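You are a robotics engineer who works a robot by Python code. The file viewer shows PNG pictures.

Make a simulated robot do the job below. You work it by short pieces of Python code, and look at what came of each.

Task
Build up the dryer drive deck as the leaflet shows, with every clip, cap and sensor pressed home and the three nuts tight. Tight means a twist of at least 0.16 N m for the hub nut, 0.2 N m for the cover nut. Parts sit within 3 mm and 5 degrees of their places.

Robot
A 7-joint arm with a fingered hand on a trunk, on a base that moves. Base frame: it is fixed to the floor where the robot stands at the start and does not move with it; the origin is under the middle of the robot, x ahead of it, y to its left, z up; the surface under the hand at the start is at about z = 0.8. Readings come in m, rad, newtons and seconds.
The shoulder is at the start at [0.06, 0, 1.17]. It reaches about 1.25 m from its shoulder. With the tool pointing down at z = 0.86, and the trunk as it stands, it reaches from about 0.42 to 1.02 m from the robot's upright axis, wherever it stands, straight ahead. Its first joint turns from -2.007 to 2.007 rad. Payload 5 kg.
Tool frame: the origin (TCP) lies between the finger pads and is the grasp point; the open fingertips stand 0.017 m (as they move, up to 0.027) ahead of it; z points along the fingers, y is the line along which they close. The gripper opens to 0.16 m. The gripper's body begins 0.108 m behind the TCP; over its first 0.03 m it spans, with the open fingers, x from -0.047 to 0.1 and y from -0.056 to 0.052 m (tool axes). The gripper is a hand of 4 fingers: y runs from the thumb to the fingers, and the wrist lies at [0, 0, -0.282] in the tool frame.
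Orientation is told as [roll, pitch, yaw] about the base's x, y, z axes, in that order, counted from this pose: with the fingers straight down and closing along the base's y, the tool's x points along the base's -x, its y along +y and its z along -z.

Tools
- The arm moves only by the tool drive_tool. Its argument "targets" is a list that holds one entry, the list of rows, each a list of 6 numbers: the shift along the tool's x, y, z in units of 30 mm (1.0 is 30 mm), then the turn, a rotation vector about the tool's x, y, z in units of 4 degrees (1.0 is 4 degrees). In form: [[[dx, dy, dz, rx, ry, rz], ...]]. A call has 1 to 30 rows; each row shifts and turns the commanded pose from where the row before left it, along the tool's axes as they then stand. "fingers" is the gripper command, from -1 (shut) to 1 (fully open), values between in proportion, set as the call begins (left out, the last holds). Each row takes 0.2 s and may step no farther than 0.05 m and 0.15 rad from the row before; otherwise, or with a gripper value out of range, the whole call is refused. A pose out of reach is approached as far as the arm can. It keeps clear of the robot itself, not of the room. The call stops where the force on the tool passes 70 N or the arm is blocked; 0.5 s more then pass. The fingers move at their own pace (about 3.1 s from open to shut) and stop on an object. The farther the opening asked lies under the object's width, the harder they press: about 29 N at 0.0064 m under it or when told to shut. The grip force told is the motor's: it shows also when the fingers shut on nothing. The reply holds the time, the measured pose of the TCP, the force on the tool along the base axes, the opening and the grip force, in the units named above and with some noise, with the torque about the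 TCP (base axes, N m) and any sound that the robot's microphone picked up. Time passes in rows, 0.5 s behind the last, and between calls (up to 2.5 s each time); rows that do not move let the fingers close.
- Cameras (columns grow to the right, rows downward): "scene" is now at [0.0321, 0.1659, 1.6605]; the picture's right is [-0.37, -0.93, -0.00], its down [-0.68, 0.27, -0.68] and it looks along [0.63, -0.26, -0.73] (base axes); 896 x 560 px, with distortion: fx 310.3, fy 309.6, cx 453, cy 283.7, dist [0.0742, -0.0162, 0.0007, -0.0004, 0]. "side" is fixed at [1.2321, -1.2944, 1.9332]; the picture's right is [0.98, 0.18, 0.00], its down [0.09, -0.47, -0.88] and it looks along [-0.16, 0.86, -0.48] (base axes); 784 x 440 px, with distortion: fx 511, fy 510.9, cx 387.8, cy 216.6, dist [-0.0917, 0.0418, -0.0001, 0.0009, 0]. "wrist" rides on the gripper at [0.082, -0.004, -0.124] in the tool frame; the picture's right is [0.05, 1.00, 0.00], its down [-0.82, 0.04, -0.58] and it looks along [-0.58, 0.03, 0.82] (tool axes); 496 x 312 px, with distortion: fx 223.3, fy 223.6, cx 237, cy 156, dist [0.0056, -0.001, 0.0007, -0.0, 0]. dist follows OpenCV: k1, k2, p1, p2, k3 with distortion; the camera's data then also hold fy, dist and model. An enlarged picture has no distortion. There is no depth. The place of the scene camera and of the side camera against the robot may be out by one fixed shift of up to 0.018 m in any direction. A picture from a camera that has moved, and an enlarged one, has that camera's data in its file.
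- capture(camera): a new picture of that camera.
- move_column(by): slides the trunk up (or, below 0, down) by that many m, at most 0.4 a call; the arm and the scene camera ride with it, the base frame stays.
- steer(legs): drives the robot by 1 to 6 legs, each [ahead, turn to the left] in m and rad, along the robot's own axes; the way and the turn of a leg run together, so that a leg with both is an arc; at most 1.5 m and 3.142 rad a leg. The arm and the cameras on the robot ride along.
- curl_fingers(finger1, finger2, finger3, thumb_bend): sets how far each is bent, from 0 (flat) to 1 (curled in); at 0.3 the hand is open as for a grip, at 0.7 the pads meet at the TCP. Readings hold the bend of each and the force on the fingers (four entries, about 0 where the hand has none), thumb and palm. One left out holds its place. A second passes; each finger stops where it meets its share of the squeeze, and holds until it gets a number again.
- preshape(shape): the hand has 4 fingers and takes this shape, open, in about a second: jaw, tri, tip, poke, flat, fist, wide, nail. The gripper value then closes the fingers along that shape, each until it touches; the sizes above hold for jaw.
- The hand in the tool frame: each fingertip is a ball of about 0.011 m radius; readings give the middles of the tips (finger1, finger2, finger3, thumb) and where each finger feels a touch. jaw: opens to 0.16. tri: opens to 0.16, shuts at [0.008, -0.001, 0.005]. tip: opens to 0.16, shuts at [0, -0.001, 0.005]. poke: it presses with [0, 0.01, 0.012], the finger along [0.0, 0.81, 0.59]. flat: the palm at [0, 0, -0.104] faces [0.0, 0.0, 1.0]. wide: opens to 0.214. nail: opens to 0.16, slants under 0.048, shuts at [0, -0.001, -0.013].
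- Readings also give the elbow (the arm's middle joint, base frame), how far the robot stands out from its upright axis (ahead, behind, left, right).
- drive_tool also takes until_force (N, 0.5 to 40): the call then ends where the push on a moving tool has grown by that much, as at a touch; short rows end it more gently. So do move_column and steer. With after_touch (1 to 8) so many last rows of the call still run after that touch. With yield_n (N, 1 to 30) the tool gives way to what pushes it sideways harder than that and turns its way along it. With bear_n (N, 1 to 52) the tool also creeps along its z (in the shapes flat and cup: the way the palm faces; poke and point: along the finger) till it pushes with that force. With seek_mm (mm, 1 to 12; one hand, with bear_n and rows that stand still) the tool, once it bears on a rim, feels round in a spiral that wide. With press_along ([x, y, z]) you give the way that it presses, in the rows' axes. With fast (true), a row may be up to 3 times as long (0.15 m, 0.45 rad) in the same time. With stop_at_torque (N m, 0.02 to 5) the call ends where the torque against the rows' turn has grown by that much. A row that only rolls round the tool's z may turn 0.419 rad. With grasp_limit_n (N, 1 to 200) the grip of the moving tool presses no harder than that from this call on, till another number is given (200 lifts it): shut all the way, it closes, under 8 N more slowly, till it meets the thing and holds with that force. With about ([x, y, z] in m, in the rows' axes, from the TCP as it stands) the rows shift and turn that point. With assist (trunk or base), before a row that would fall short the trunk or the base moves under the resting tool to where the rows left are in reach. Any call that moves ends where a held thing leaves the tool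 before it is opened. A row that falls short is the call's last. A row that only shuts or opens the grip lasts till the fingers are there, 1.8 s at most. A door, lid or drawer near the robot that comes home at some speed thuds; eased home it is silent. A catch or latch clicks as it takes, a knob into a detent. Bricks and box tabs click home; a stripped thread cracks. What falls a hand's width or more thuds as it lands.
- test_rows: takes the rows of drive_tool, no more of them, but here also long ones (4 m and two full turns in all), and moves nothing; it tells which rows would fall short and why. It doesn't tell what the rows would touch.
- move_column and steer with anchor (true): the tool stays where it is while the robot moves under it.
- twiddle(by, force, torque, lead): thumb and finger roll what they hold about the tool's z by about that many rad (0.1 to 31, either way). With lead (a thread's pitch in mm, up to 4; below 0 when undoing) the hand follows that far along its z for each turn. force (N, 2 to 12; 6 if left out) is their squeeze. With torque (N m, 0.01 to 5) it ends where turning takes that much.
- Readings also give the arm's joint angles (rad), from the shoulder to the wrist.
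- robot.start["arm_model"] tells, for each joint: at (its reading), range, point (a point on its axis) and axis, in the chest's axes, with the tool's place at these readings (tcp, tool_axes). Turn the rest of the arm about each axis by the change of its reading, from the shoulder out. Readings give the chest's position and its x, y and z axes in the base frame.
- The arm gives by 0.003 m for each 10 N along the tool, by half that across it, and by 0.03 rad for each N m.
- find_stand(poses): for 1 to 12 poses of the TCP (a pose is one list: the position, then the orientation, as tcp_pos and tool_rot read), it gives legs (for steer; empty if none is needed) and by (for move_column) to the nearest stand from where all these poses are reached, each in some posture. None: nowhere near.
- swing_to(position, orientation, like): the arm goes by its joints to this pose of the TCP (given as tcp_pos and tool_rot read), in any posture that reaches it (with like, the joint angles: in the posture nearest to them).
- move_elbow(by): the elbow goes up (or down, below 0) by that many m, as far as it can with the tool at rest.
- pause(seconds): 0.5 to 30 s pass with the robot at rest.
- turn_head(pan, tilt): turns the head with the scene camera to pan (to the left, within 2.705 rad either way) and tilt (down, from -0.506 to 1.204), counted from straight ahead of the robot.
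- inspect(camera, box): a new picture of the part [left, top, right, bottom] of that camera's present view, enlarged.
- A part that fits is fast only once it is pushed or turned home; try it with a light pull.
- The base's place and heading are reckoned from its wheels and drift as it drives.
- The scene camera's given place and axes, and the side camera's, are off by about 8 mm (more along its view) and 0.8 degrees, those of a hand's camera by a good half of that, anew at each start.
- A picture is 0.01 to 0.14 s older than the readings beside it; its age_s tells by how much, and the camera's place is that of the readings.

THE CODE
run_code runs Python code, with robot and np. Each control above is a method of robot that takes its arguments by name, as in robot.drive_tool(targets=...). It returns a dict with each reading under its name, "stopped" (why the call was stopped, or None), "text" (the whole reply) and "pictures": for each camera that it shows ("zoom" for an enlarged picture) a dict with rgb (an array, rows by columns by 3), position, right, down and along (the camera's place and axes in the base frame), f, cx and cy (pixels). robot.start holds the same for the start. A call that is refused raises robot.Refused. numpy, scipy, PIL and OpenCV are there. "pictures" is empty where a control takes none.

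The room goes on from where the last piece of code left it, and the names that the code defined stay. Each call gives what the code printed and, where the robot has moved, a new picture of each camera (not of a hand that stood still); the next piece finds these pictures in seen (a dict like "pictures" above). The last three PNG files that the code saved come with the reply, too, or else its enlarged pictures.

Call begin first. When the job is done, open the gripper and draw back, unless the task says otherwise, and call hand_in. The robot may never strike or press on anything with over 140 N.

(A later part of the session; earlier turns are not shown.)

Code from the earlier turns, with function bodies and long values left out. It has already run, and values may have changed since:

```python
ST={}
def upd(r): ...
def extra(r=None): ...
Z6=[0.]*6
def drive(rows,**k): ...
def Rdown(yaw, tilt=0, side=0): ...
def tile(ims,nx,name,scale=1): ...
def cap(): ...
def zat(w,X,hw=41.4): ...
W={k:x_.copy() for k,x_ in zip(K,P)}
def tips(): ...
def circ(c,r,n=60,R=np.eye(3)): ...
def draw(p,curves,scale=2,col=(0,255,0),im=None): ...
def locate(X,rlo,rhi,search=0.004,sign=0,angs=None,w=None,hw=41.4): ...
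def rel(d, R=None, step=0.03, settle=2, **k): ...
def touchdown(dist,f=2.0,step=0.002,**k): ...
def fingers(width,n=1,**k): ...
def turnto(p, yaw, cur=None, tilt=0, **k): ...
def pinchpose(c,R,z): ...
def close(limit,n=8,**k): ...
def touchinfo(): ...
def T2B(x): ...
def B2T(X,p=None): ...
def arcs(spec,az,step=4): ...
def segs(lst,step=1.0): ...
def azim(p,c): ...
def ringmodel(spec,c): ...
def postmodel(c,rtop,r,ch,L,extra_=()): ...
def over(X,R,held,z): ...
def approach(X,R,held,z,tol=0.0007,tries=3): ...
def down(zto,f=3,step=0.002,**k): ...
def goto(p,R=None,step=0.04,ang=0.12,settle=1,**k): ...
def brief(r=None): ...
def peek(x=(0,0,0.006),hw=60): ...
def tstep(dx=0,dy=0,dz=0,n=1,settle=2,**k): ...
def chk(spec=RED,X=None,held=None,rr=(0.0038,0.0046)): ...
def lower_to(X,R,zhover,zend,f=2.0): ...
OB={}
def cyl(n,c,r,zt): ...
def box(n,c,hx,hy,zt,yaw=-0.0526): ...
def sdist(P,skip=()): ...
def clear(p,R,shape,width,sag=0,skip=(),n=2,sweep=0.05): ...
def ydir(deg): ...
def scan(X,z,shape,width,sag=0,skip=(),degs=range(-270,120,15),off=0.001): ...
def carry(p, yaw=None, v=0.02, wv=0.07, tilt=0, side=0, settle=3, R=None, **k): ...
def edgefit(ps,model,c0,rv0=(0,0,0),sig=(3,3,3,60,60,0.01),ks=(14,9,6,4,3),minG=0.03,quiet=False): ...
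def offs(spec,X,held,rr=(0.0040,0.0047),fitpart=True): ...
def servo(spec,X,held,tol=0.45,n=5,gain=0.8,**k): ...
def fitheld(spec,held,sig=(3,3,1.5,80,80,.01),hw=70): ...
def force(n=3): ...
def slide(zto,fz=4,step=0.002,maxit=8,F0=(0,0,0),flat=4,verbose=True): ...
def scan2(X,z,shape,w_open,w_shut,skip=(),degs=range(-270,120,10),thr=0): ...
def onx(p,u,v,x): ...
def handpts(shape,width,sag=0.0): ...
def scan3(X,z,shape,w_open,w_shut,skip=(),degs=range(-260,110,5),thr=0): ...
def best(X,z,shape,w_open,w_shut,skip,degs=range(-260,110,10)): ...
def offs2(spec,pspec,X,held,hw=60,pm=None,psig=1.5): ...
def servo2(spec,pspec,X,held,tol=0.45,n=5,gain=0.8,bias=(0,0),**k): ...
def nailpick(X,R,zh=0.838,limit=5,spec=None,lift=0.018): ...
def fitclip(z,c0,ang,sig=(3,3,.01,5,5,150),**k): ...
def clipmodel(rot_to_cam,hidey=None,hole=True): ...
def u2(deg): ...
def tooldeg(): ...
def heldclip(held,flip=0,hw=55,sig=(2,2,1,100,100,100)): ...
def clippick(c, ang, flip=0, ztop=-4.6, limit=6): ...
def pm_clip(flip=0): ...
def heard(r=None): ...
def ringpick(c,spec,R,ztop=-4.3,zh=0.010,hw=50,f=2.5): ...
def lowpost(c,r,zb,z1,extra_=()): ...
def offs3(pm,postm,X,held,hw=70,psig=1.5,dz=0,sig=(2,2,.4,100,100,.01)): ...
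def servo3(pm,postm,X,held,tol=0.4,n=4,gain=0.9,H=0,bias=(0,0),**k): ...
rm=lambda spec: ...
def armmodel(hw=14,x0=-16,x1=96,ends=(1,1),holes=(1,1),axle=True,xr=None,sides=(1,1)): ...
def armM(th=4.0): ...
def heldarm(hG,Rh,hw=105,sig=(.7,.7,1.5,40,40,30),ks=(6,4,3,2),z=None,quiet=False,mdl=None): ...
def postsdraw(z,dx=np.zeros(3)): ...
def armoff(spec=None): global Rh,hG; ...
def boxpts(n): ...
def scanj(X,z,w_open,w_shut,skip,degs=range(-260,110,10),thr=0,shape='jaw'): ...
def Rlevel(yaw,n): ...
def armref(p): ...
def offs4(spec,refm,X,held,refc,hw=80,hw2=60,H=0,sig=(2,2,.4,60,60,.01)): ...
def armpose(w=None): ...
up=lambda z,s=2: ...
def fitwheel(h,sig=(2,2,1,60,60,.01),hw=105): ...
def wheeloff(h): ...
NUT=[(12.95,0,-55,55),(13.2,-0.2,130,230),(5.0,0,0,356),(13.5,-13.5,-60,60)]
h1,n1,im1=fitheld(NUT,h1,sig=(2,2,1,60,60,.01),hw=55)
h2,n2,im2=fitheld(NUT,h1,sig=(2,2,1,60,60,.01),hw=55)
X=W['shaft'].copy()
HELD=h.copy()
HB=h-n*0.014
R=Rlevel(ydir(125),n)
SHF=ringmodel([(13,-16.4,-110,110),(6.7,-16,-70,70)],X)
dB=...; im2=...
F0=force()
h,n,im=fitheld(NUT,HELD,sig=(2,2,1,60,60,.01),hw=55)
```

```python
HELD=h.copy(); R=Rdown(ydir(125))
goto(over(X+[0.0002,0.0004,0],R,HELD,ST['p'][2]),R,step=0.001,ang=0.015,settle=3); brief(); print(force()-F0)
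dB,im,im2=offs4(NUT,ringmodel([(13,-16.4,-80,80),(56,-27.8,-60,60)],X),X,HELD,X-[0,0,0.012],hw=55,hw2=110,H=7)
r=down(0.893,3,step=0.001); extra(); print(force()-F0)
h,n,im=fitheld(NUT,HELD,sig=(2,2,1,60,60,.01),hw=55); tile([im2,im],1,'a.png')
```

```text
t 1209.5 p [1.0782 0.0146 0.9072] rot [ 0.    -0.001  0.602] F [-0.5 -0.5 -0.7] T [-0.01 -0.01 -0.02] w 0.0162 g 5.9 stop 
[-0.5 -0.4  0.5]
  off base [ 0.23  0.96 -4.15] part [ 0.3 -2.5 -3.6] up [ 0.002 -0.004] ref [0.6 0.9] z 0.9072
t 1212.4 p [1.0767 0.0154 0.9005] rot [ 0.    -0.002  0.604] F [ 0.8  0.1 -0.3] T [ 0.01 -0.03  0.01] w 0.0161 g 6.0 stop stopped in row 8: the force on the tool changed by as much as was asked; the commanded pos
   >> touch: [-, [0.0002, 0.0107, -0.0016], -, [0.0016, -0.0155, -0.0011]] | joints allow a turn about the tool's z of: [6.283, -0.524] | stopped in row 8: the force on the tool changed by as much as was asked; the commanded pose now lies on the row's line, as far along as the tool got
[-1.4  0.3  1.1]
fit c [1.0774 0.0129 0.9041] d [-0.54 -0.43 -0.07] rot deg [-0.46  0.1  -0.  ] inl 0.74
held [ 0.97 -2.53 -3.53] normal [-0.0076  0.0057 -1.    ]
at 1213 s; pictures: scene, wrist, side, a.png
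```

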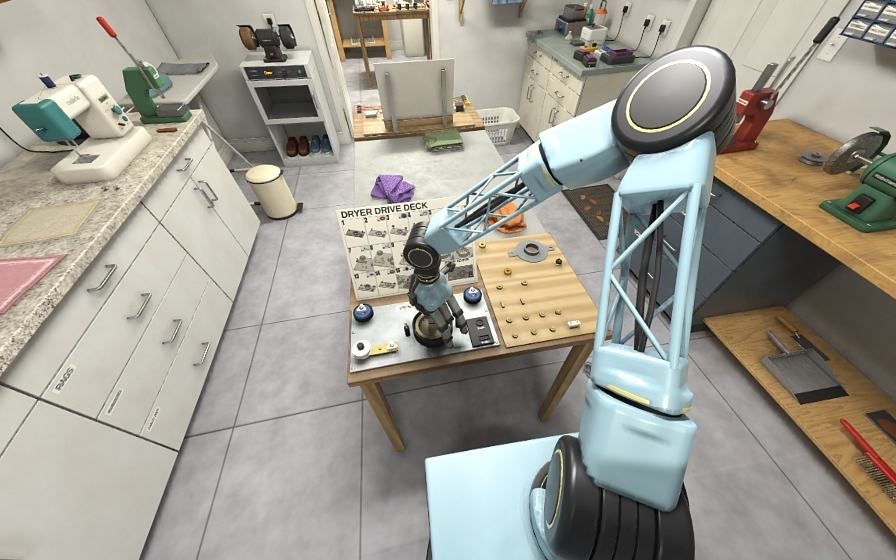

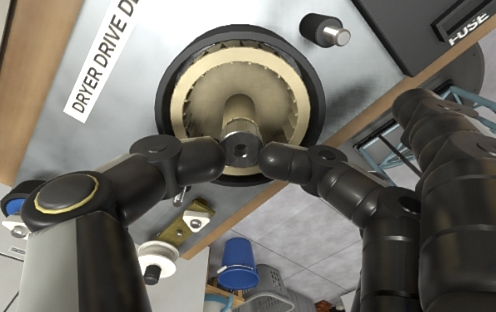

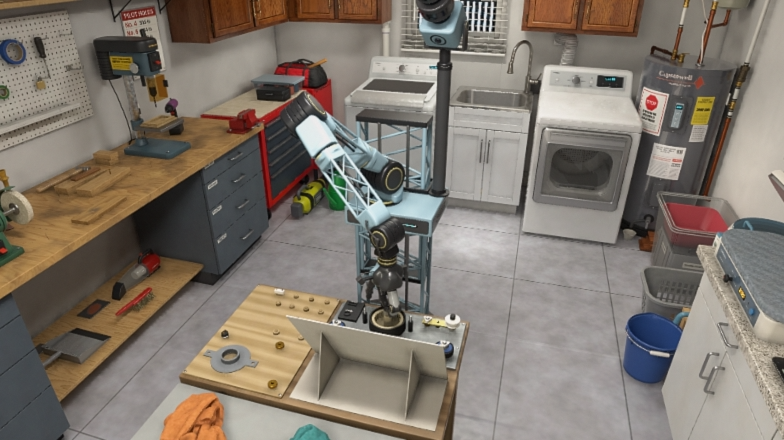

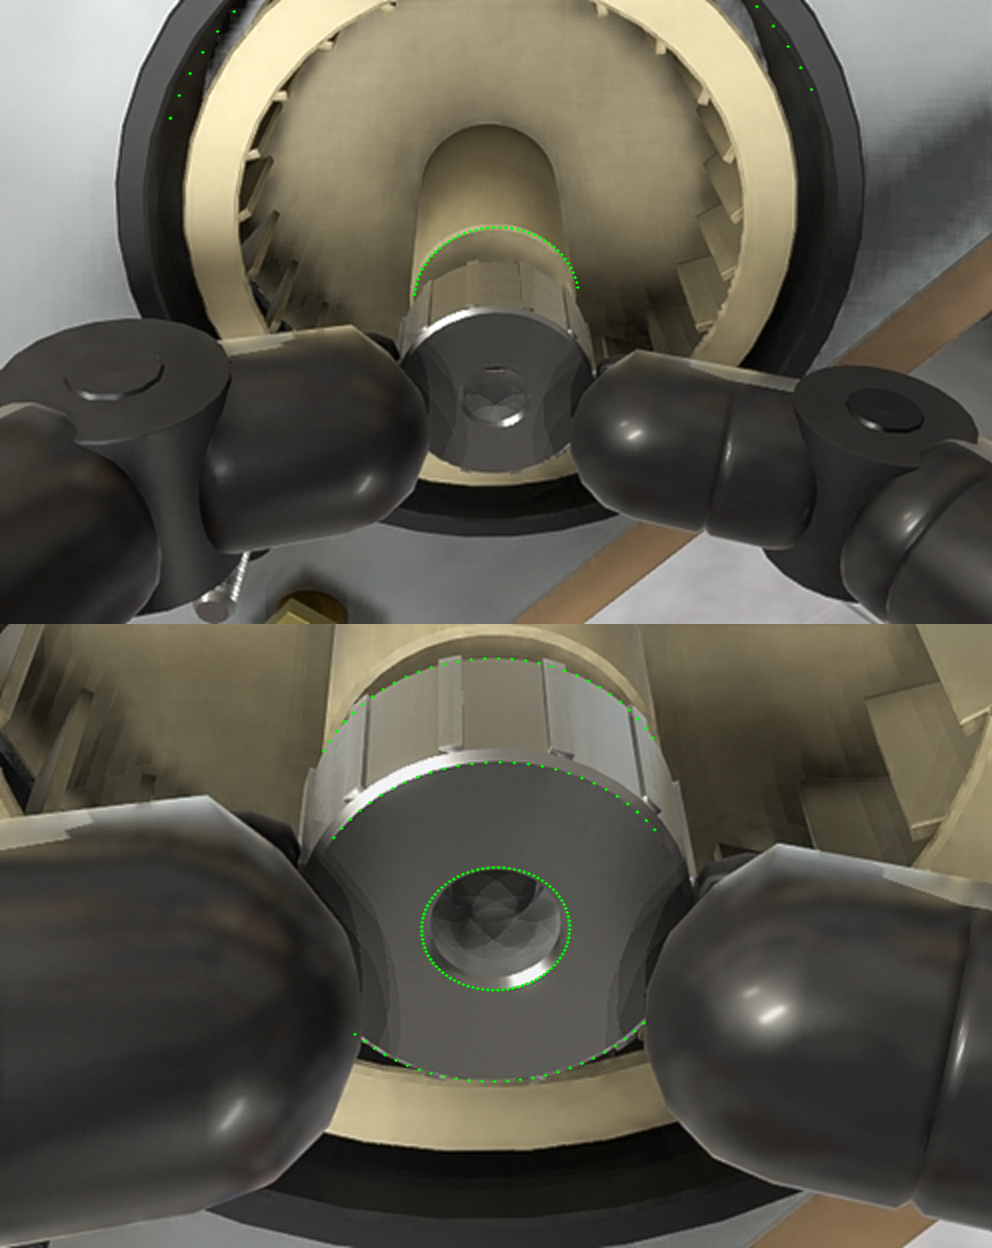

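```python
HELD=h.copy()
r=down(0.893,4,step=0.001); extra(); print(force()-F0)
h,n,im=fitheld(NUT,HELD,sig=(2,2,1,60,60,.01),hw=55); tile([im],1,'a.png')
```

```text
t 1214.3 p [1.0767 0.0153 0.9003] rot [ 0.    -0.002  0.604] F [-1.   0.1  2. ] T [-0.04 -0.01  0.03] w 0.0162 g 5.8 stop stopped in row 4: the force on the tool changed by as much as was asked; the commanded pos
   >> touch: [-, [0.0008, 0.0098, -0.0019], -, [0.0022, -0.0166, -0.0004]] | joints allow a turn about the tool's z of: [6.283, -0.524] | stopped in row 4: the force on the tool changed by as much as was asked; the commanded pose now lies on the row's line, as far along as the tool got
[-1.6 -1.7  1. ]
fit c [1.0773 0.0129 0.9041] d [-0.07  0.07  0.2 ] rot deg [-0.5   0.07  0.  ] inl 0.76
held [ 0.99 -2.44 -3.73] normal [-0.0075  0.0066 -1.    ]
at 1215 s; pictures: scene, wrist, side, a.png
```

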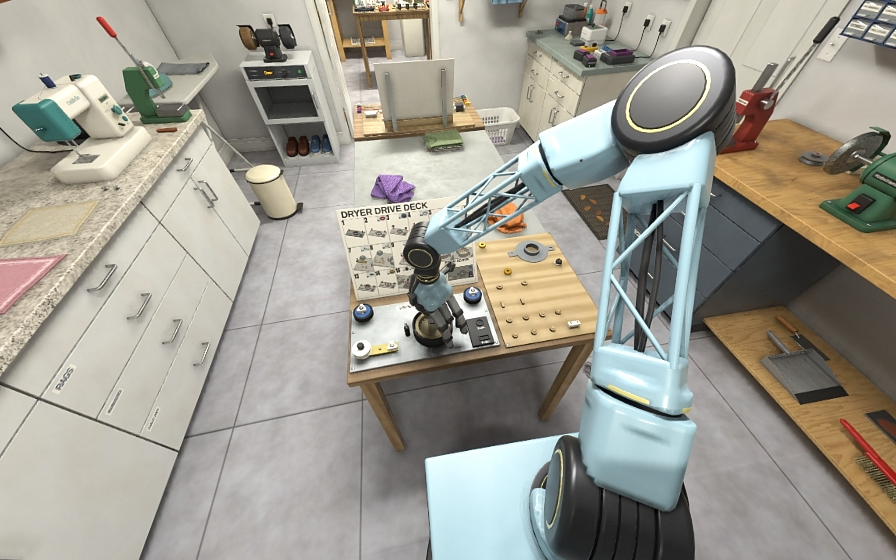

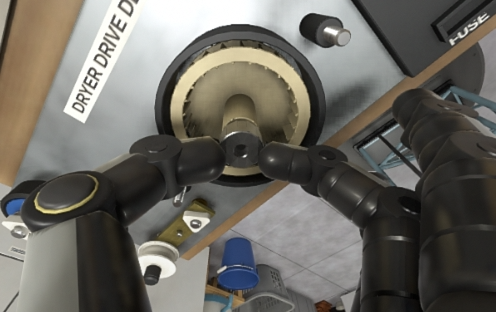

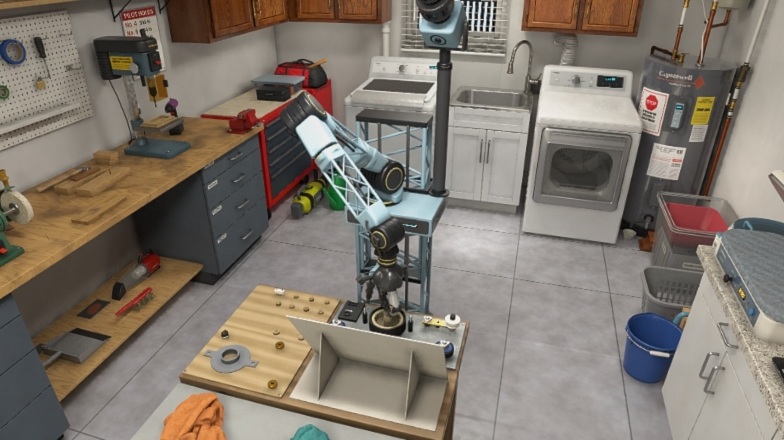

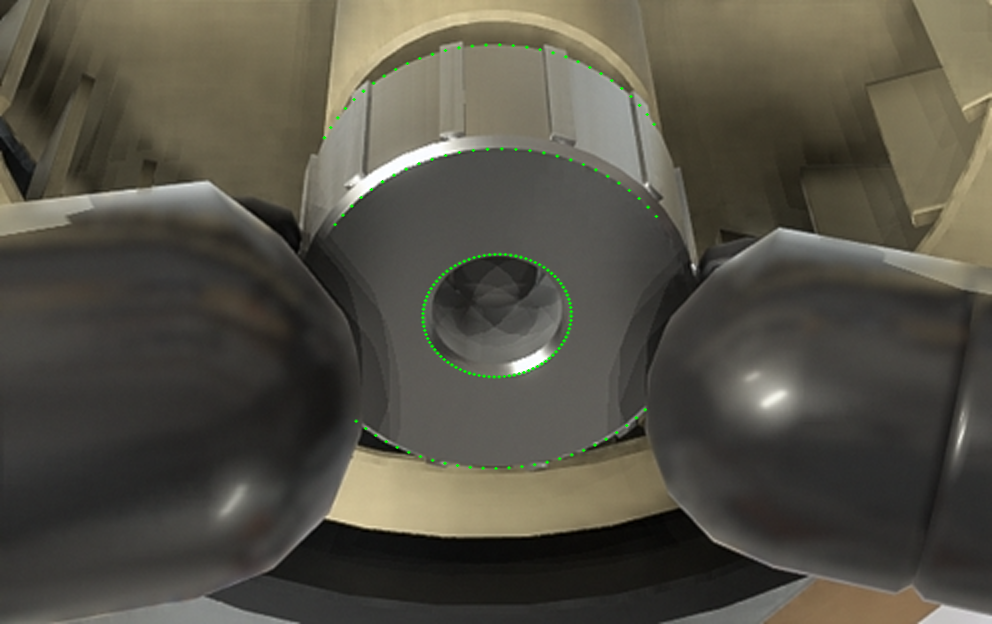

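```python
def tdeg(): 
    a=np.degrees(np.arctan2(ST['R'][1,1],ST['R'][0,1])); ref=np.degrees(ST['yaw'])+90; return ref+(a-ref+180)%360-180
def spin(deg,about,step=8,settle=2,**k):
    # clockwise from above for deg>0, about a vertical axis through 'about' (tool frame)
    n=int(np.ceil(abs(deg)/step)); d0=tdeg(); ax=ST['R'].T@np.array([0,0,-1.])
    rows=[[0,0,0]+list(ax*deg/n/4)]*n+[Z6]*settle
    r=drive(rows,about=[float(a) for a in about],**k)
    import re
    m=re.search(r'stopped in row (\d+)',r['stopped'] or ''); frac=min(1,int(m.group(1))/n) if m else 1
    ST['yaw']=ydir(d0-deg*frac); ST['yaw']=ydir(tdeg()); return r
r=spin(90,[0.0006,-0.0023,0],step=6,bear_n=2,stop_at_torque=0.12); brief(); extra(); print(tdeg())
h,n,im=fitheld(NUT,HELD,sig=(2,2,1,60,60,.01),hw=55); tile([im],1,'a.png')
```

```text
t 1218.5 p [1.081  0.0132 0.8999] rot [ 0.     0.001 -0.973] F [ 1.3 -2.6  0.7] T [0.01 0.   0.06] w 0.0162 g 6.4 stop 
   >> mean force: [1.58, -3.58, 0.62] | touch: [-, [-0.0014, 0.0099, -0.0022], -, [0.0018, -0.0163, -0.0011]] | joints allow a turn about the tool's z of: [5.934, -2.094]
34.2512065337709
fit c [1.0786 0.0122 0.904 ] d [ 0.17 -0.37  0.41] rot deg [ 0.27  0.23 -0.  ] inl 0.83
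held [ 0.57 -2.6  -3.94] normal [-0.0055  0.0011 -1.    ]
at 1219 s; pictures: scene, wrist, side, a.png
```

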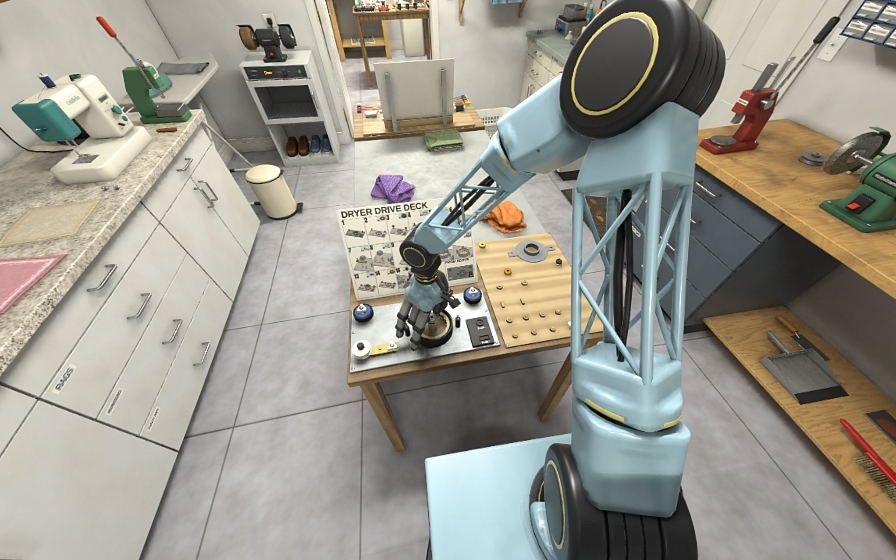

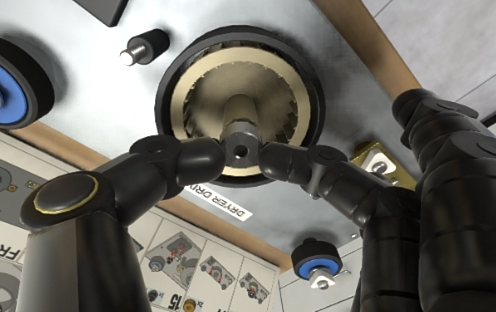

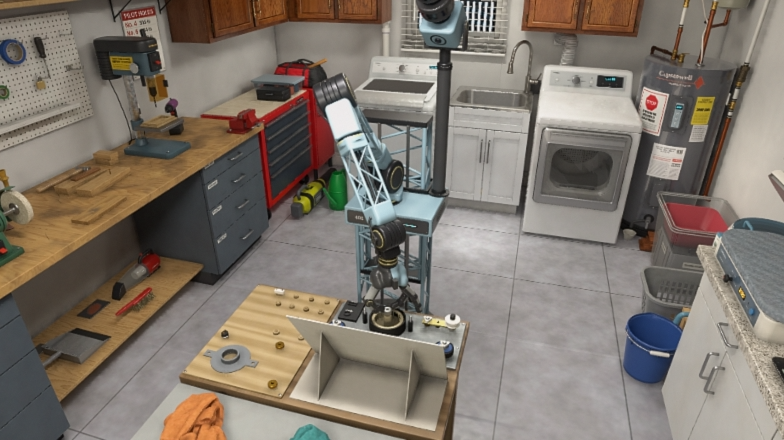

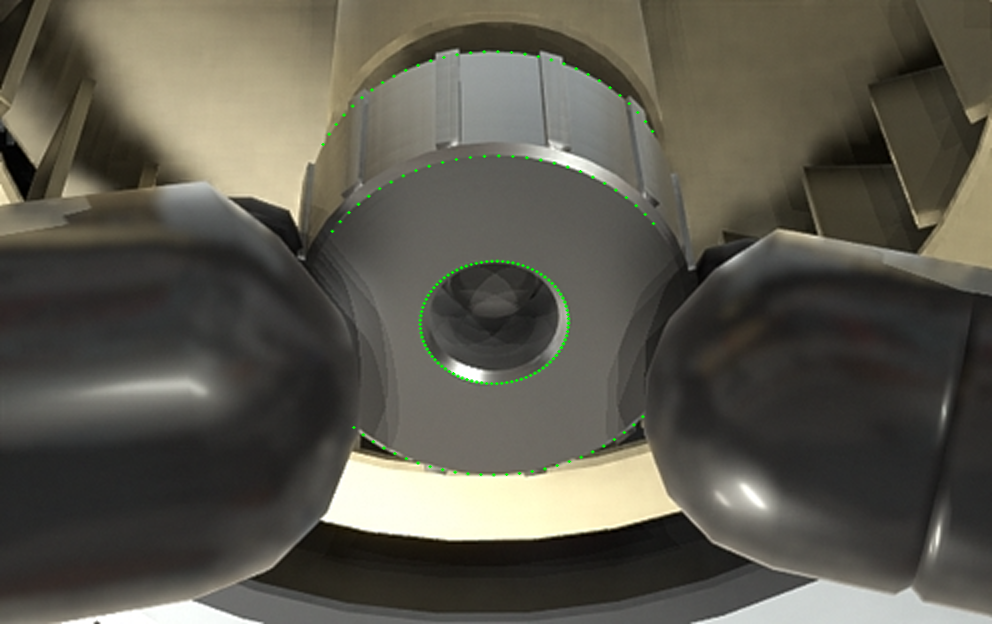

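```python
def relieve(F0=(0,0,0),thr=1.5,n=3):
    for i in range(n):
        F=force()-F0
        if np.hypot(F[0],F[1])<thr: break
        d=np.clip(F[:2]*0.00022,-0.001,0.001); rel([d[0],d[1],0],settle=1)
    return F
def nutlog(hw=55):
    global HELD
    z=peek(HELD,hw); c0=z['tcp']+z['Rt']@HELD
    c,Rp,ims=edgefit(z,ringmodel(NUT,c0),c0,sig=(1.5,1.5,1,20,20,.01),quiet=True); HELD=B2T(c,z); r=ST['r']
    print('d',round(tdeg(),1),'nut',np.round(c,4),'held',np.round(HELD*1e3,1),'F',r['ft_force'],'T',r['ft_torque'],'g',r['grasp_force'],(r['stopped'] or '')[:70],heard()); return ims[0]
HELD=h.copy()
for k in range(3):
    print(relieve())
    r=spin(80,[HELD[0],HELD[1],0],step=8,bear_n=2,stop_at_torque=0.14); im=nutlog()
    if r['stopped']: break
tile([im],1,'a.png')
```

```text
[-0.1 -0.8  1.3]
d -45.5 nut [1.0792 0.0125 0.904 ] held [ 0.5 -2.5 -4. ] F [-1.8, -1.6, 1.3] T [-0.04, 0.04, 0.01] g 6.5  []
[-0.8 -0.7  0.8]
d -125.1 nut [1.0786 0.0124 0.9042] held [ 0.5 -2.4 -3.9] F [0.2, 0.9, 0.2] T [-0.02, 0.03, 0.0] g 6.1  []
[ 0.3  0.1 -0.2]
d -205.3 nut [1.0785 0.0127 0.9034] held [ 0.4 -2.  -3.7] F [-0.1, 1.4, 0.0] T [0.02, -0.02, 0.0] g 6.0  []
at 1230 s; pictures: scene, wrist, side, a.png
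```

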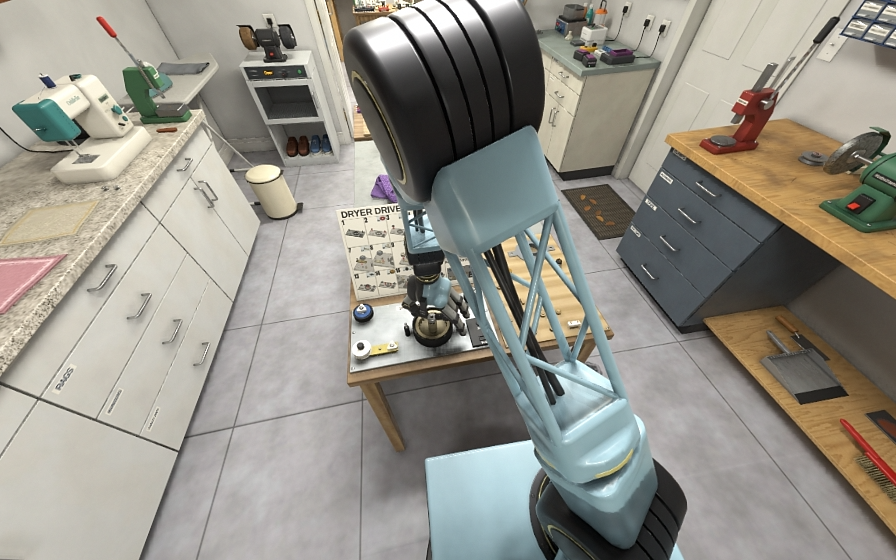

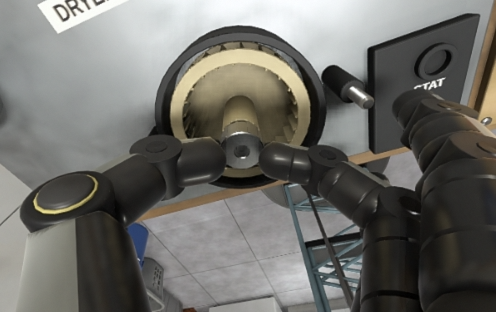

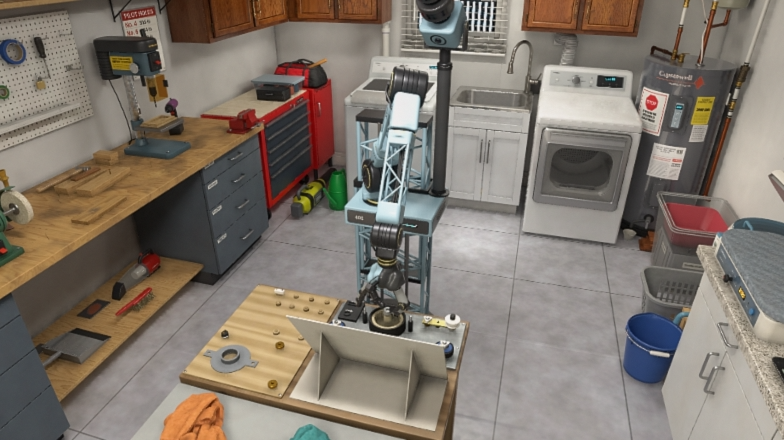

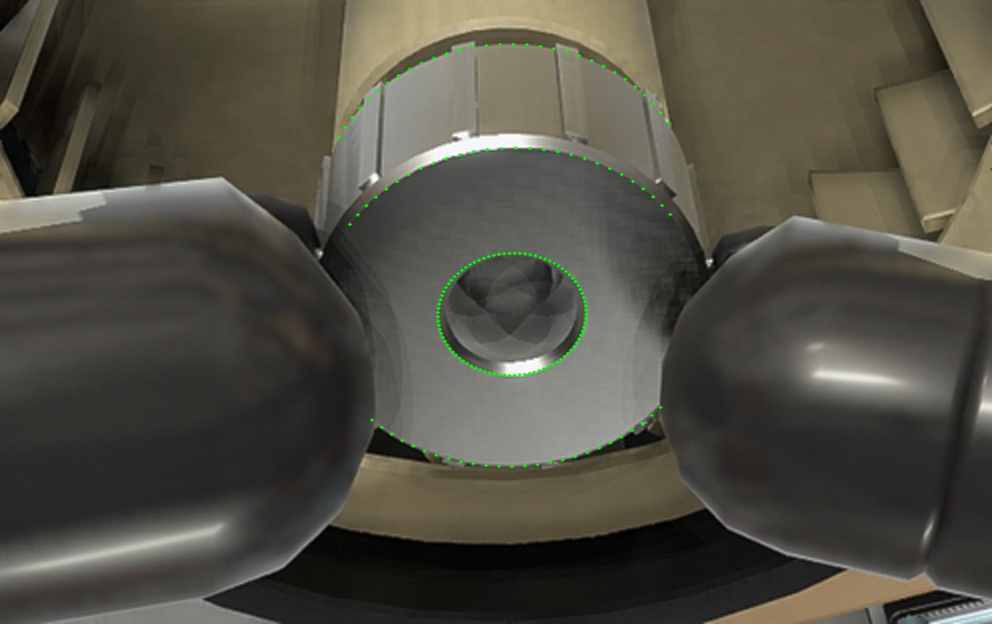

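```python
fingers(0.036,5); rel([0,0,0.02],step=0.008)
upd(robot.preshape(shape='tip')); fingers(0.038,9,grasp_limit_n=8); tips()
turnto(pinchpose(X,Rdown(ydir(135)),0.925),ydir(135)); extra()
def nutgap(X,ztop,hub=True,hw=45):
    z=zat(cap(),np.array([X[0],X[1],ztop-0.006]),hw); c0=np.array([X[0],X[1],ztop])
    c,Rp,ims=edgefit(z,ringmodel([(12.95,0,-90,90),(13.2,-0.2,110,250),(5.0,0,0,356),(13.5,-13.5,-60,60)],c0),c0,sig=(1.5,1.5,.8,15,15,.01),quiet=True)
    print('nut',np.round(c,4),'tilt',np.round(np.degrees(Rp[:2,2]),1),'in tool',np.round(B2T(c,z)*1e3,1)); return c,ims[0],z
c,im,z=nutgap(X,0.903); tile([im],1,'a.png')
```

```text
tip w 0.0386 bend [0.02, 0.61, 0.02, 0.6] tips [[0.0305, 0.1257, -0.0149], [0.0001, 0.0291, 0.0071], [-0.0301, 0.1224, -0.0122], [0.0004, -0.0318, 0.0038]] ff [0.0, 0.1, 0.0, 0.1, 0.0, 0.1]
   >> mean force: [-0.18, -0.01, 0.02] | joints allow a turn about the tool's z of: [6.283, -0.349]
nut [1.0776 0.013  0.9034] tilt [0.1 0.1] in tool [-0.2 -2.2 20.9]
at 1250 s; pictures: scene, wrist, side, a.png
```

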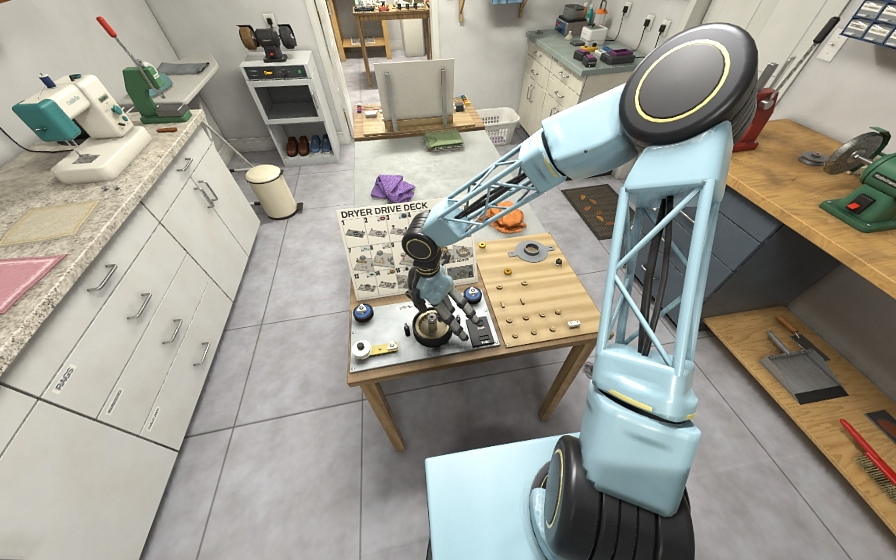

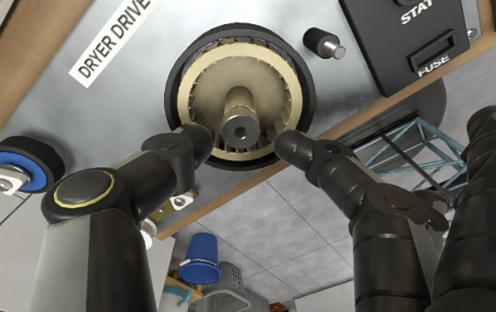

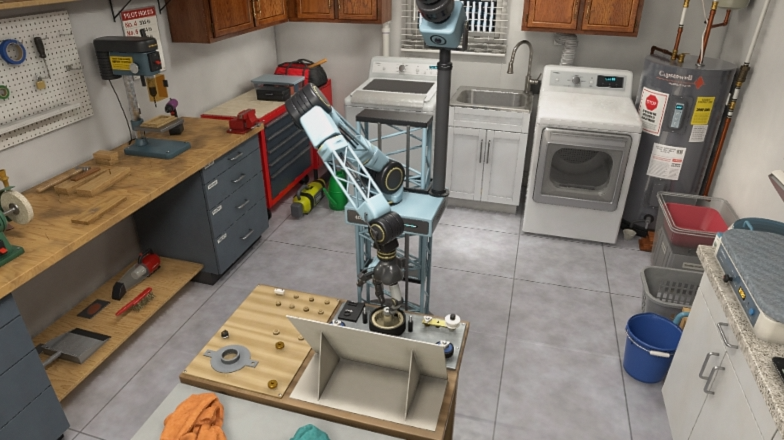

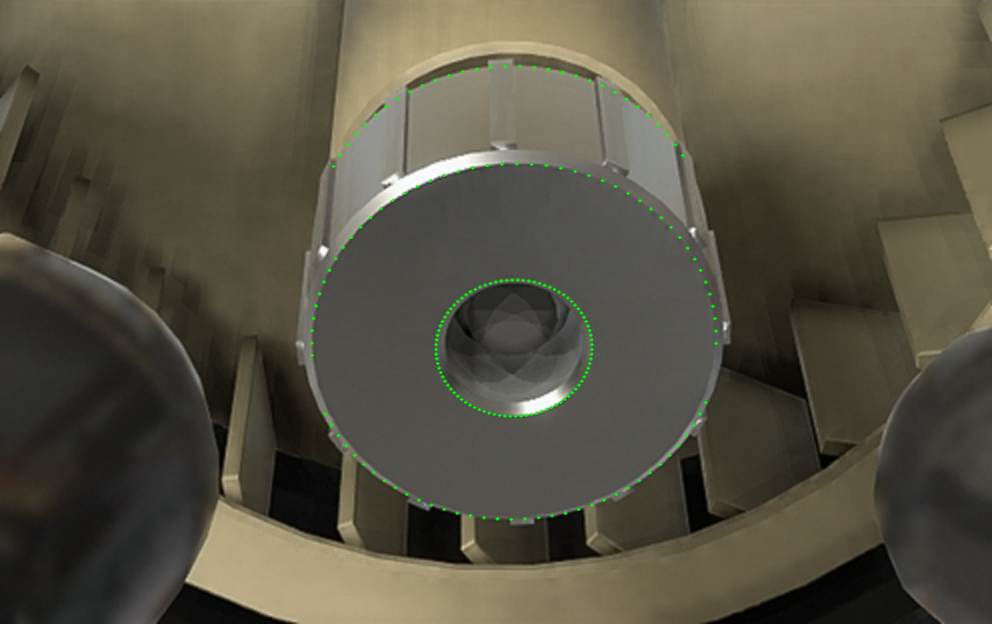

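```python
def screwrows(deg,about,lead,step):
    n=int(np.ceil(abs(deg)/step)); ax=ST['R'].T@np.array([0,0,-1.]); return n,[list(ax*lead*deg/360/n/30)+list(ax*deg/n/4)]*n
def screw(deg,about,lead=1.25,step=10,settle=2,**k):
    import re
    n,rows=screwrows(deg,about,lead,step); d0=tdeg()
    r=drive(rows+[Z6]*settle,about=[float(a) for a in about],**k)
    m=re.search(r'stopped in row (\d+)',r['stopped'] or ''); frac=min(1,int(m.group(1))/n) if m else 1
    ST['yaw']=ydir(d0-deg*frac); ST['yaw']=ydir(tdeg()); return r
def gripnut(X,ztop,zt,limit,yc=-1.3,spec=None,hw=55):
    # centre the open pinch on the nut by sight; zt: the nut's top in the tool frame (mm)
    global HELD
    R=Rdown(ST['yaw']); hh=np.array([0,yc*1e-3,zt*1e-3]); goto(over(X,R,hh,ztop+zt*1e-3),R,step=0.006,settle=3,until_force=4)
    if ST['r']['stopped']: brief(); touchinfo(); raise Exception('touch')
    HELD=B2T(np.array([X[0],X[1],ztop]))
    for i in range(3):
        z=peek(HELD,hw); c0=z['tcp']+z['Rt']@HELD
        c,Rp,ims=edgefit(z,ringmodel(spec or NUT,c0),c0,sig=(1.5,1.5,1,2,2,.01),quiet=True); HELD=B2T(c,z); e=(HELD-hh)*1e3
        if abs(e[0])<0.6 and abs(e[1])<0.8 and abs(e[2])<0.8: break
        if i<2: tstep(*(e*0.8),settle=3); HELD=HELD-e*0.7e-3
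    print('before close',np.round(HELD*1e3,1),'nut z',round(c[2],4)); close(limit,8); return c
ZN=0.9034
gripnut(X,ZN,-1.0,8); im=nutlog(); touchinfo()
for k in range(3):
    relieve()
    r=screw(120,[HELD[0],HELD[1],0],stop_at_torque=0.12); im=nutlog()
    if r['stopped']: break
tile([im],1,'a.png')
```

```text
before close [ 0.5 -0.8 -0.8] nut z 0.9038
d 135.1 nut [1.0785 0.0124 0.9036] held [ 0.6 -0.8 -1.4] F [-0.2, 0.5, 0.7] T [-0.02, 0.0, -0.03] g 8.1  []
['touch: [-, [0.001, 0.0124, 0.0058], -, [-0.0013, -0.014, 0.0042]]']
d 15.2 nut [1.0793 0.0125 0.9041] held [ 0.7 -0.9 -0.6] F [1.8, -0.8, -0.7] T [0.05, -0.01, 0.02] g 7.9  []
d -105.0 nut [1.078  0.0126 0.9017] held [ 1.5 -1.   0.1] F [0.5, -0.2, 0.1] T [-0.04, 0.0, 0.06] g 8.3  []
d -225.0 nut [1.0777 0.0115 0.9032] held [ 2.5 -1.1 -0.2] F [0.1, -0.8, 0.0] T [-0.02, 0.02, 0.07] g 7.8  []
at 1267 s; pictures: scene, wrist, side, a.png
```

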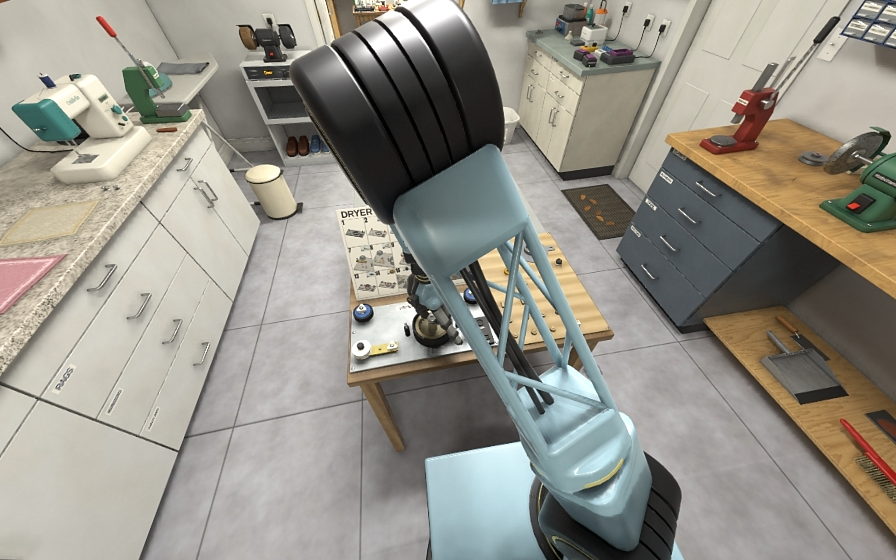

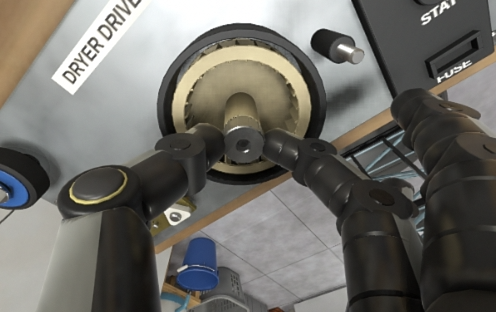

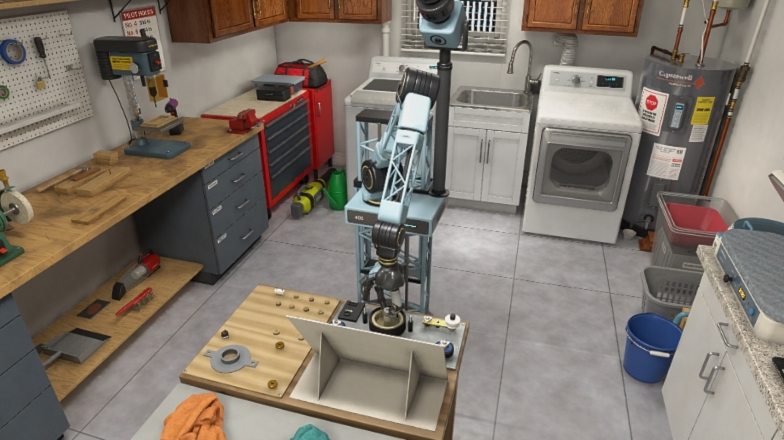

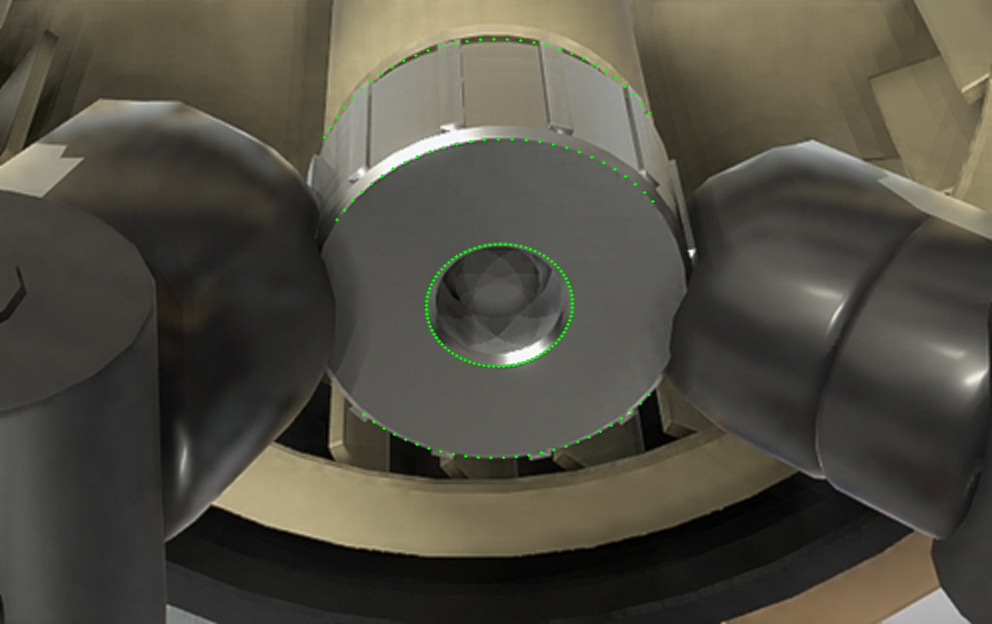

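```python
def unwind(X,d,ztop,wopen=0.038,lift=0.004):
    fingers(wopen,5); R=Rdown(ydir(d)); p=over(X,R,np.array([0,-0.001,0]),ST['p'][2]+lift); r=turnto(p,ydir(d))
    if r['stopped']: raise Exception('stop')
unwind(X,135,ZN); c,im0,z=nutgap(X,0.9022,hw=50); ZN=c[2]
gripnut(X,ZN,-1.5,12); im=nutlog()
for k in range(3):
    relieve()
    r=screw(120,[HELD[0],HELD[1],0],stop_at_torque=0.12); im=nutlog()
    if r['stopped']: break
tile([im0,im],1,'a.png')
```

```text
nut [1.0779 0.013  0.9025] tilt [0.2 0.2] in tool [ 1.  -1.5  6.8]
before close [ 0.8 -1.2 -1.3] nut z 0.9027
d 134.9 nut [1.0783 0.0121 0.9021] held [ 0.8 -1.3 -1.9] F [0.0, -0.2, 0.0] T [-0.02, 0.02, 0.04] g 12.1  []
d 14.8 nut [1.0788 0.0132 0.9025] held [ 1.3 -0.5 -1.8] F [0.0, 2.5, 0.6] T [-0.01, 0.01, 0.0] g 12.3  []
d -105.4 nut [1.0785 0.0114 0.9019] held [ 1.3 -0.5 -1.6] F [1.2, -2.2, 0.5] T [-0.08, 0.0, 0.0] g 12.6  []
d -225.2 nut [1.0779 0.0122 0.9011] held [ 1.2 -0.1 -1.6] F [-2.8, 1.0, -0.8] T [0.05, 0.07, 0.02] g 12.2  []
at 1303 s; pictures: scene, wrist, side, a.png
```

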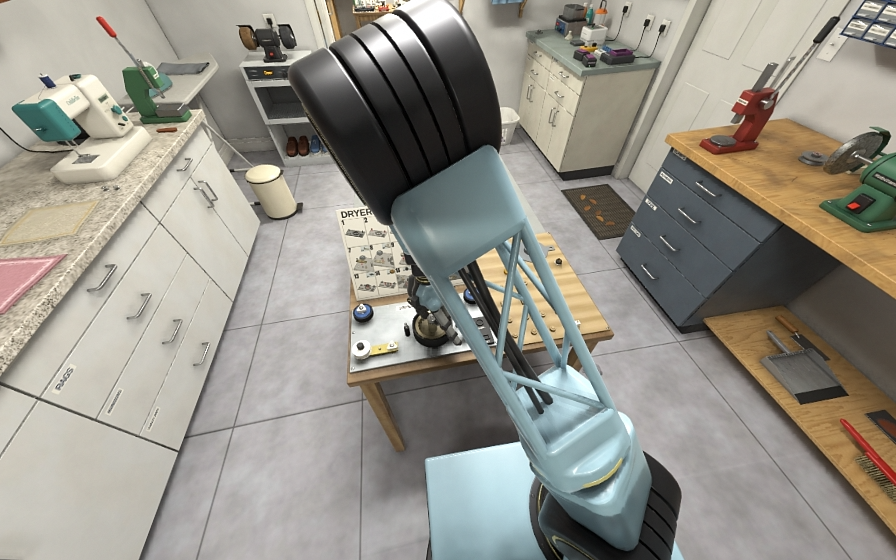

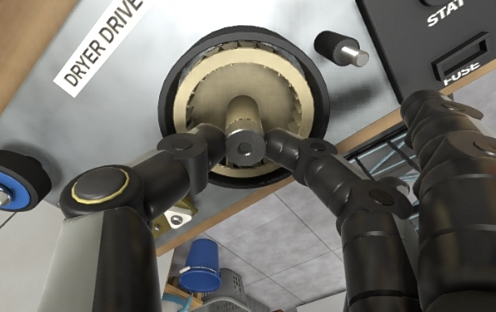

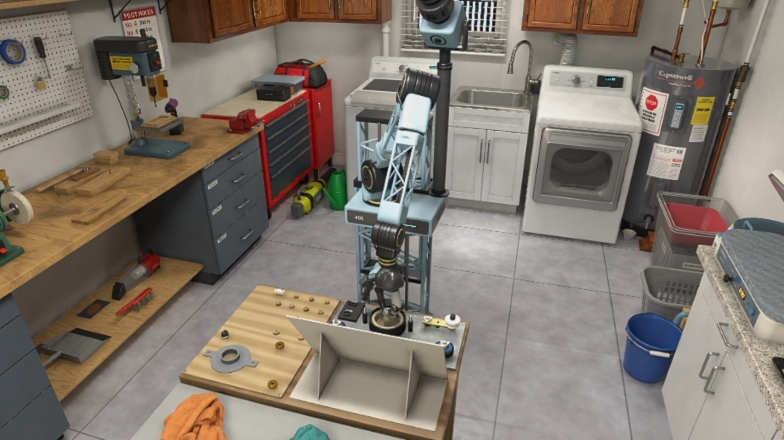

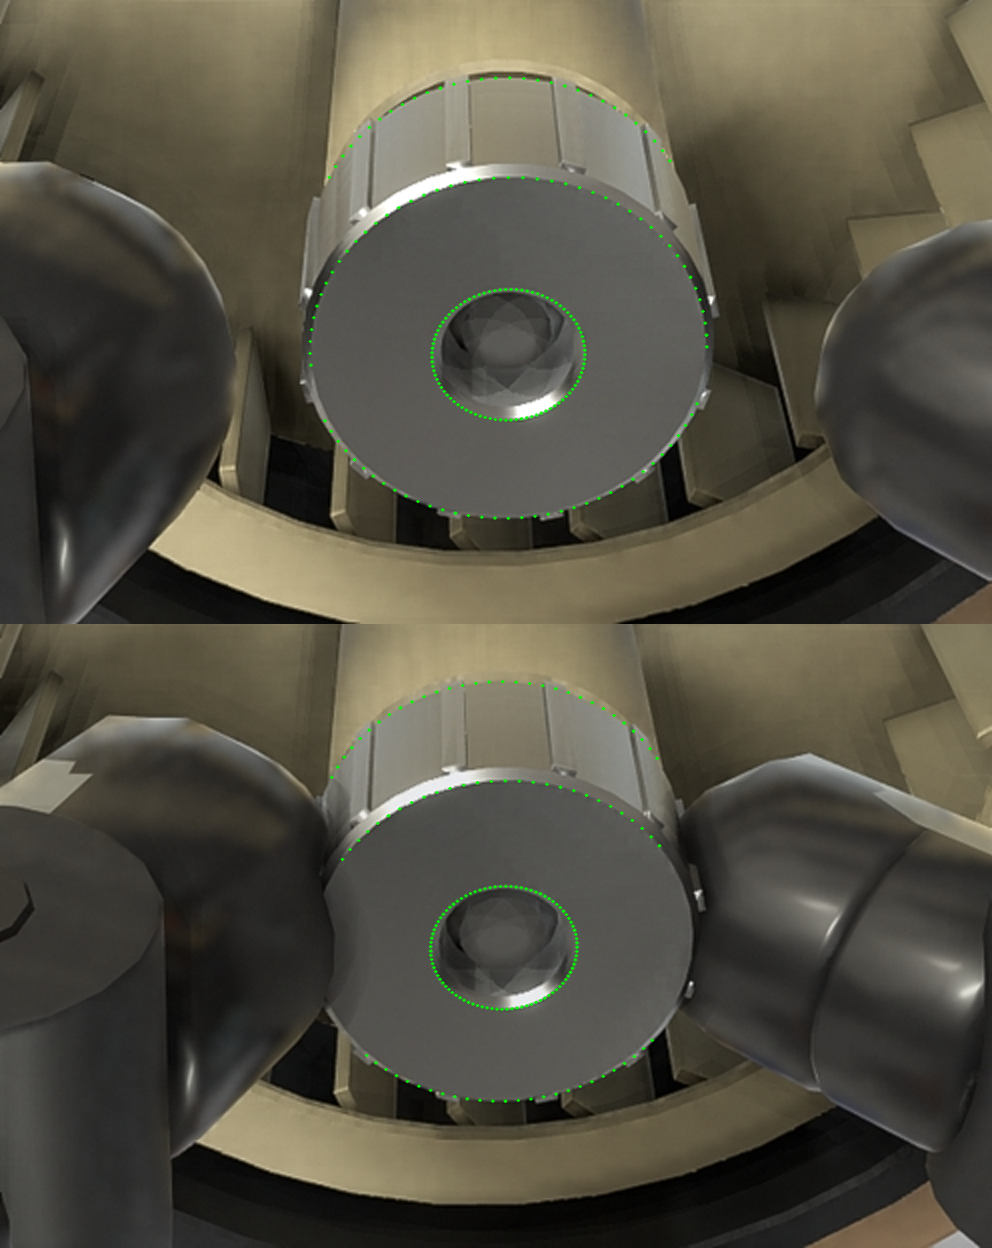

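```python
def stroke(X,ZN,limit=12,step=10,tq=0.12,segs_=(120,120,120),d0=135):
    unwind(X,d0,ZN); c,im0,z=nutgap(X,ZN,hw=50); ZN=0.5*(ZN+c[2])
    gripnut(X,ZN,-1.5,limit); im=nutlog()
    for a in segs_:
        relieve()
        n=0
        while a>1:
            b=min(a,step*27); r=screw(b,[HELD[0],HELD[1],0],step=step,stop_at_torque=tq); a-=b
            if r['stopped']: break
        im=nutlog()
        if r['stopped']: break
    return r,im0,im
r,im0,im=stroke(X,0.9012)
if not r['stopped']: r,im0,im=stroke(X,0.9000,step=6)
tile([im0,im],1,'a.png')
```

```text
nut [1.078  0.0129 0.9011] tilt [0.1 0.2] in tool [1.2 1.2 4.5]
before close [ 0.5 -2.  -1.9] nut z 0.9021
d 134.7 nut [1.0781 0.0128 0.9022] held [ 0.5 -1.6 -2.4] F [1.8, -1.1, -0.2] T [0.06, 0.03, 0.01] g 12.4  []
d 14.9 nut [1.0785 0.0131 0.9009] held [ 0.7 -1.5 -2. ] F [-0.7, 0.6, 0.7] T [0.03, -0.01, 0.03] g 12.0  []
d -105.3 nut [1.0784 0.0123 0.8996] held [ 0.5 -1.  -1.7] F [0.1, 1.1, -0.4] T [-0.02, 0.02, 0.04] g 12.4  []
d -225.3 nut [1.0791 0.0119 0.9001] held [ 0.4 -0.9 -1.5] F [0.4, 0.8, -0.3] T [0.0, 0.01, 0.03] g 11.8  []
nut [1.0781 0.0131 0.9002] tilt [0.2 0.2] in tool [-0.1 -0.7  4.5]
before close [ 0.2 -1.3 -1.1] nut z 0.8996
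d 135.3 nut [1.0786 0.0136 0.8998] held [ 0.2 -0.9 -1.8] F [1.7, -1.7, 0.1] T [0.02, 0.01, 0.04] g 11.7  []
d 15.2 nut [1.0789 0.0127 0.8993] held [ 0.3 -0.8 -2.3] F [-0.4, 0.7, 1.6] T [-0.01, -0.04, 0.14] g 11.7  []
d -104.7 nut [1.0784 0.0117 0.9004] held [ 0.7 -0.3 -1.8] F [0.8, 2.7, 0.8] T [0.0, 0.02, 0.15] g 11.7  []
d -224.8 nut [1.0782 0.0126 0.8996] held [ 1.7  0.  -2.3] F [2.8, -0.4, 0.8] T [0.04, 0.02, 0.08] g 12.1  []
at 1379 s; pictures: scene, wrist, side, a.png
```

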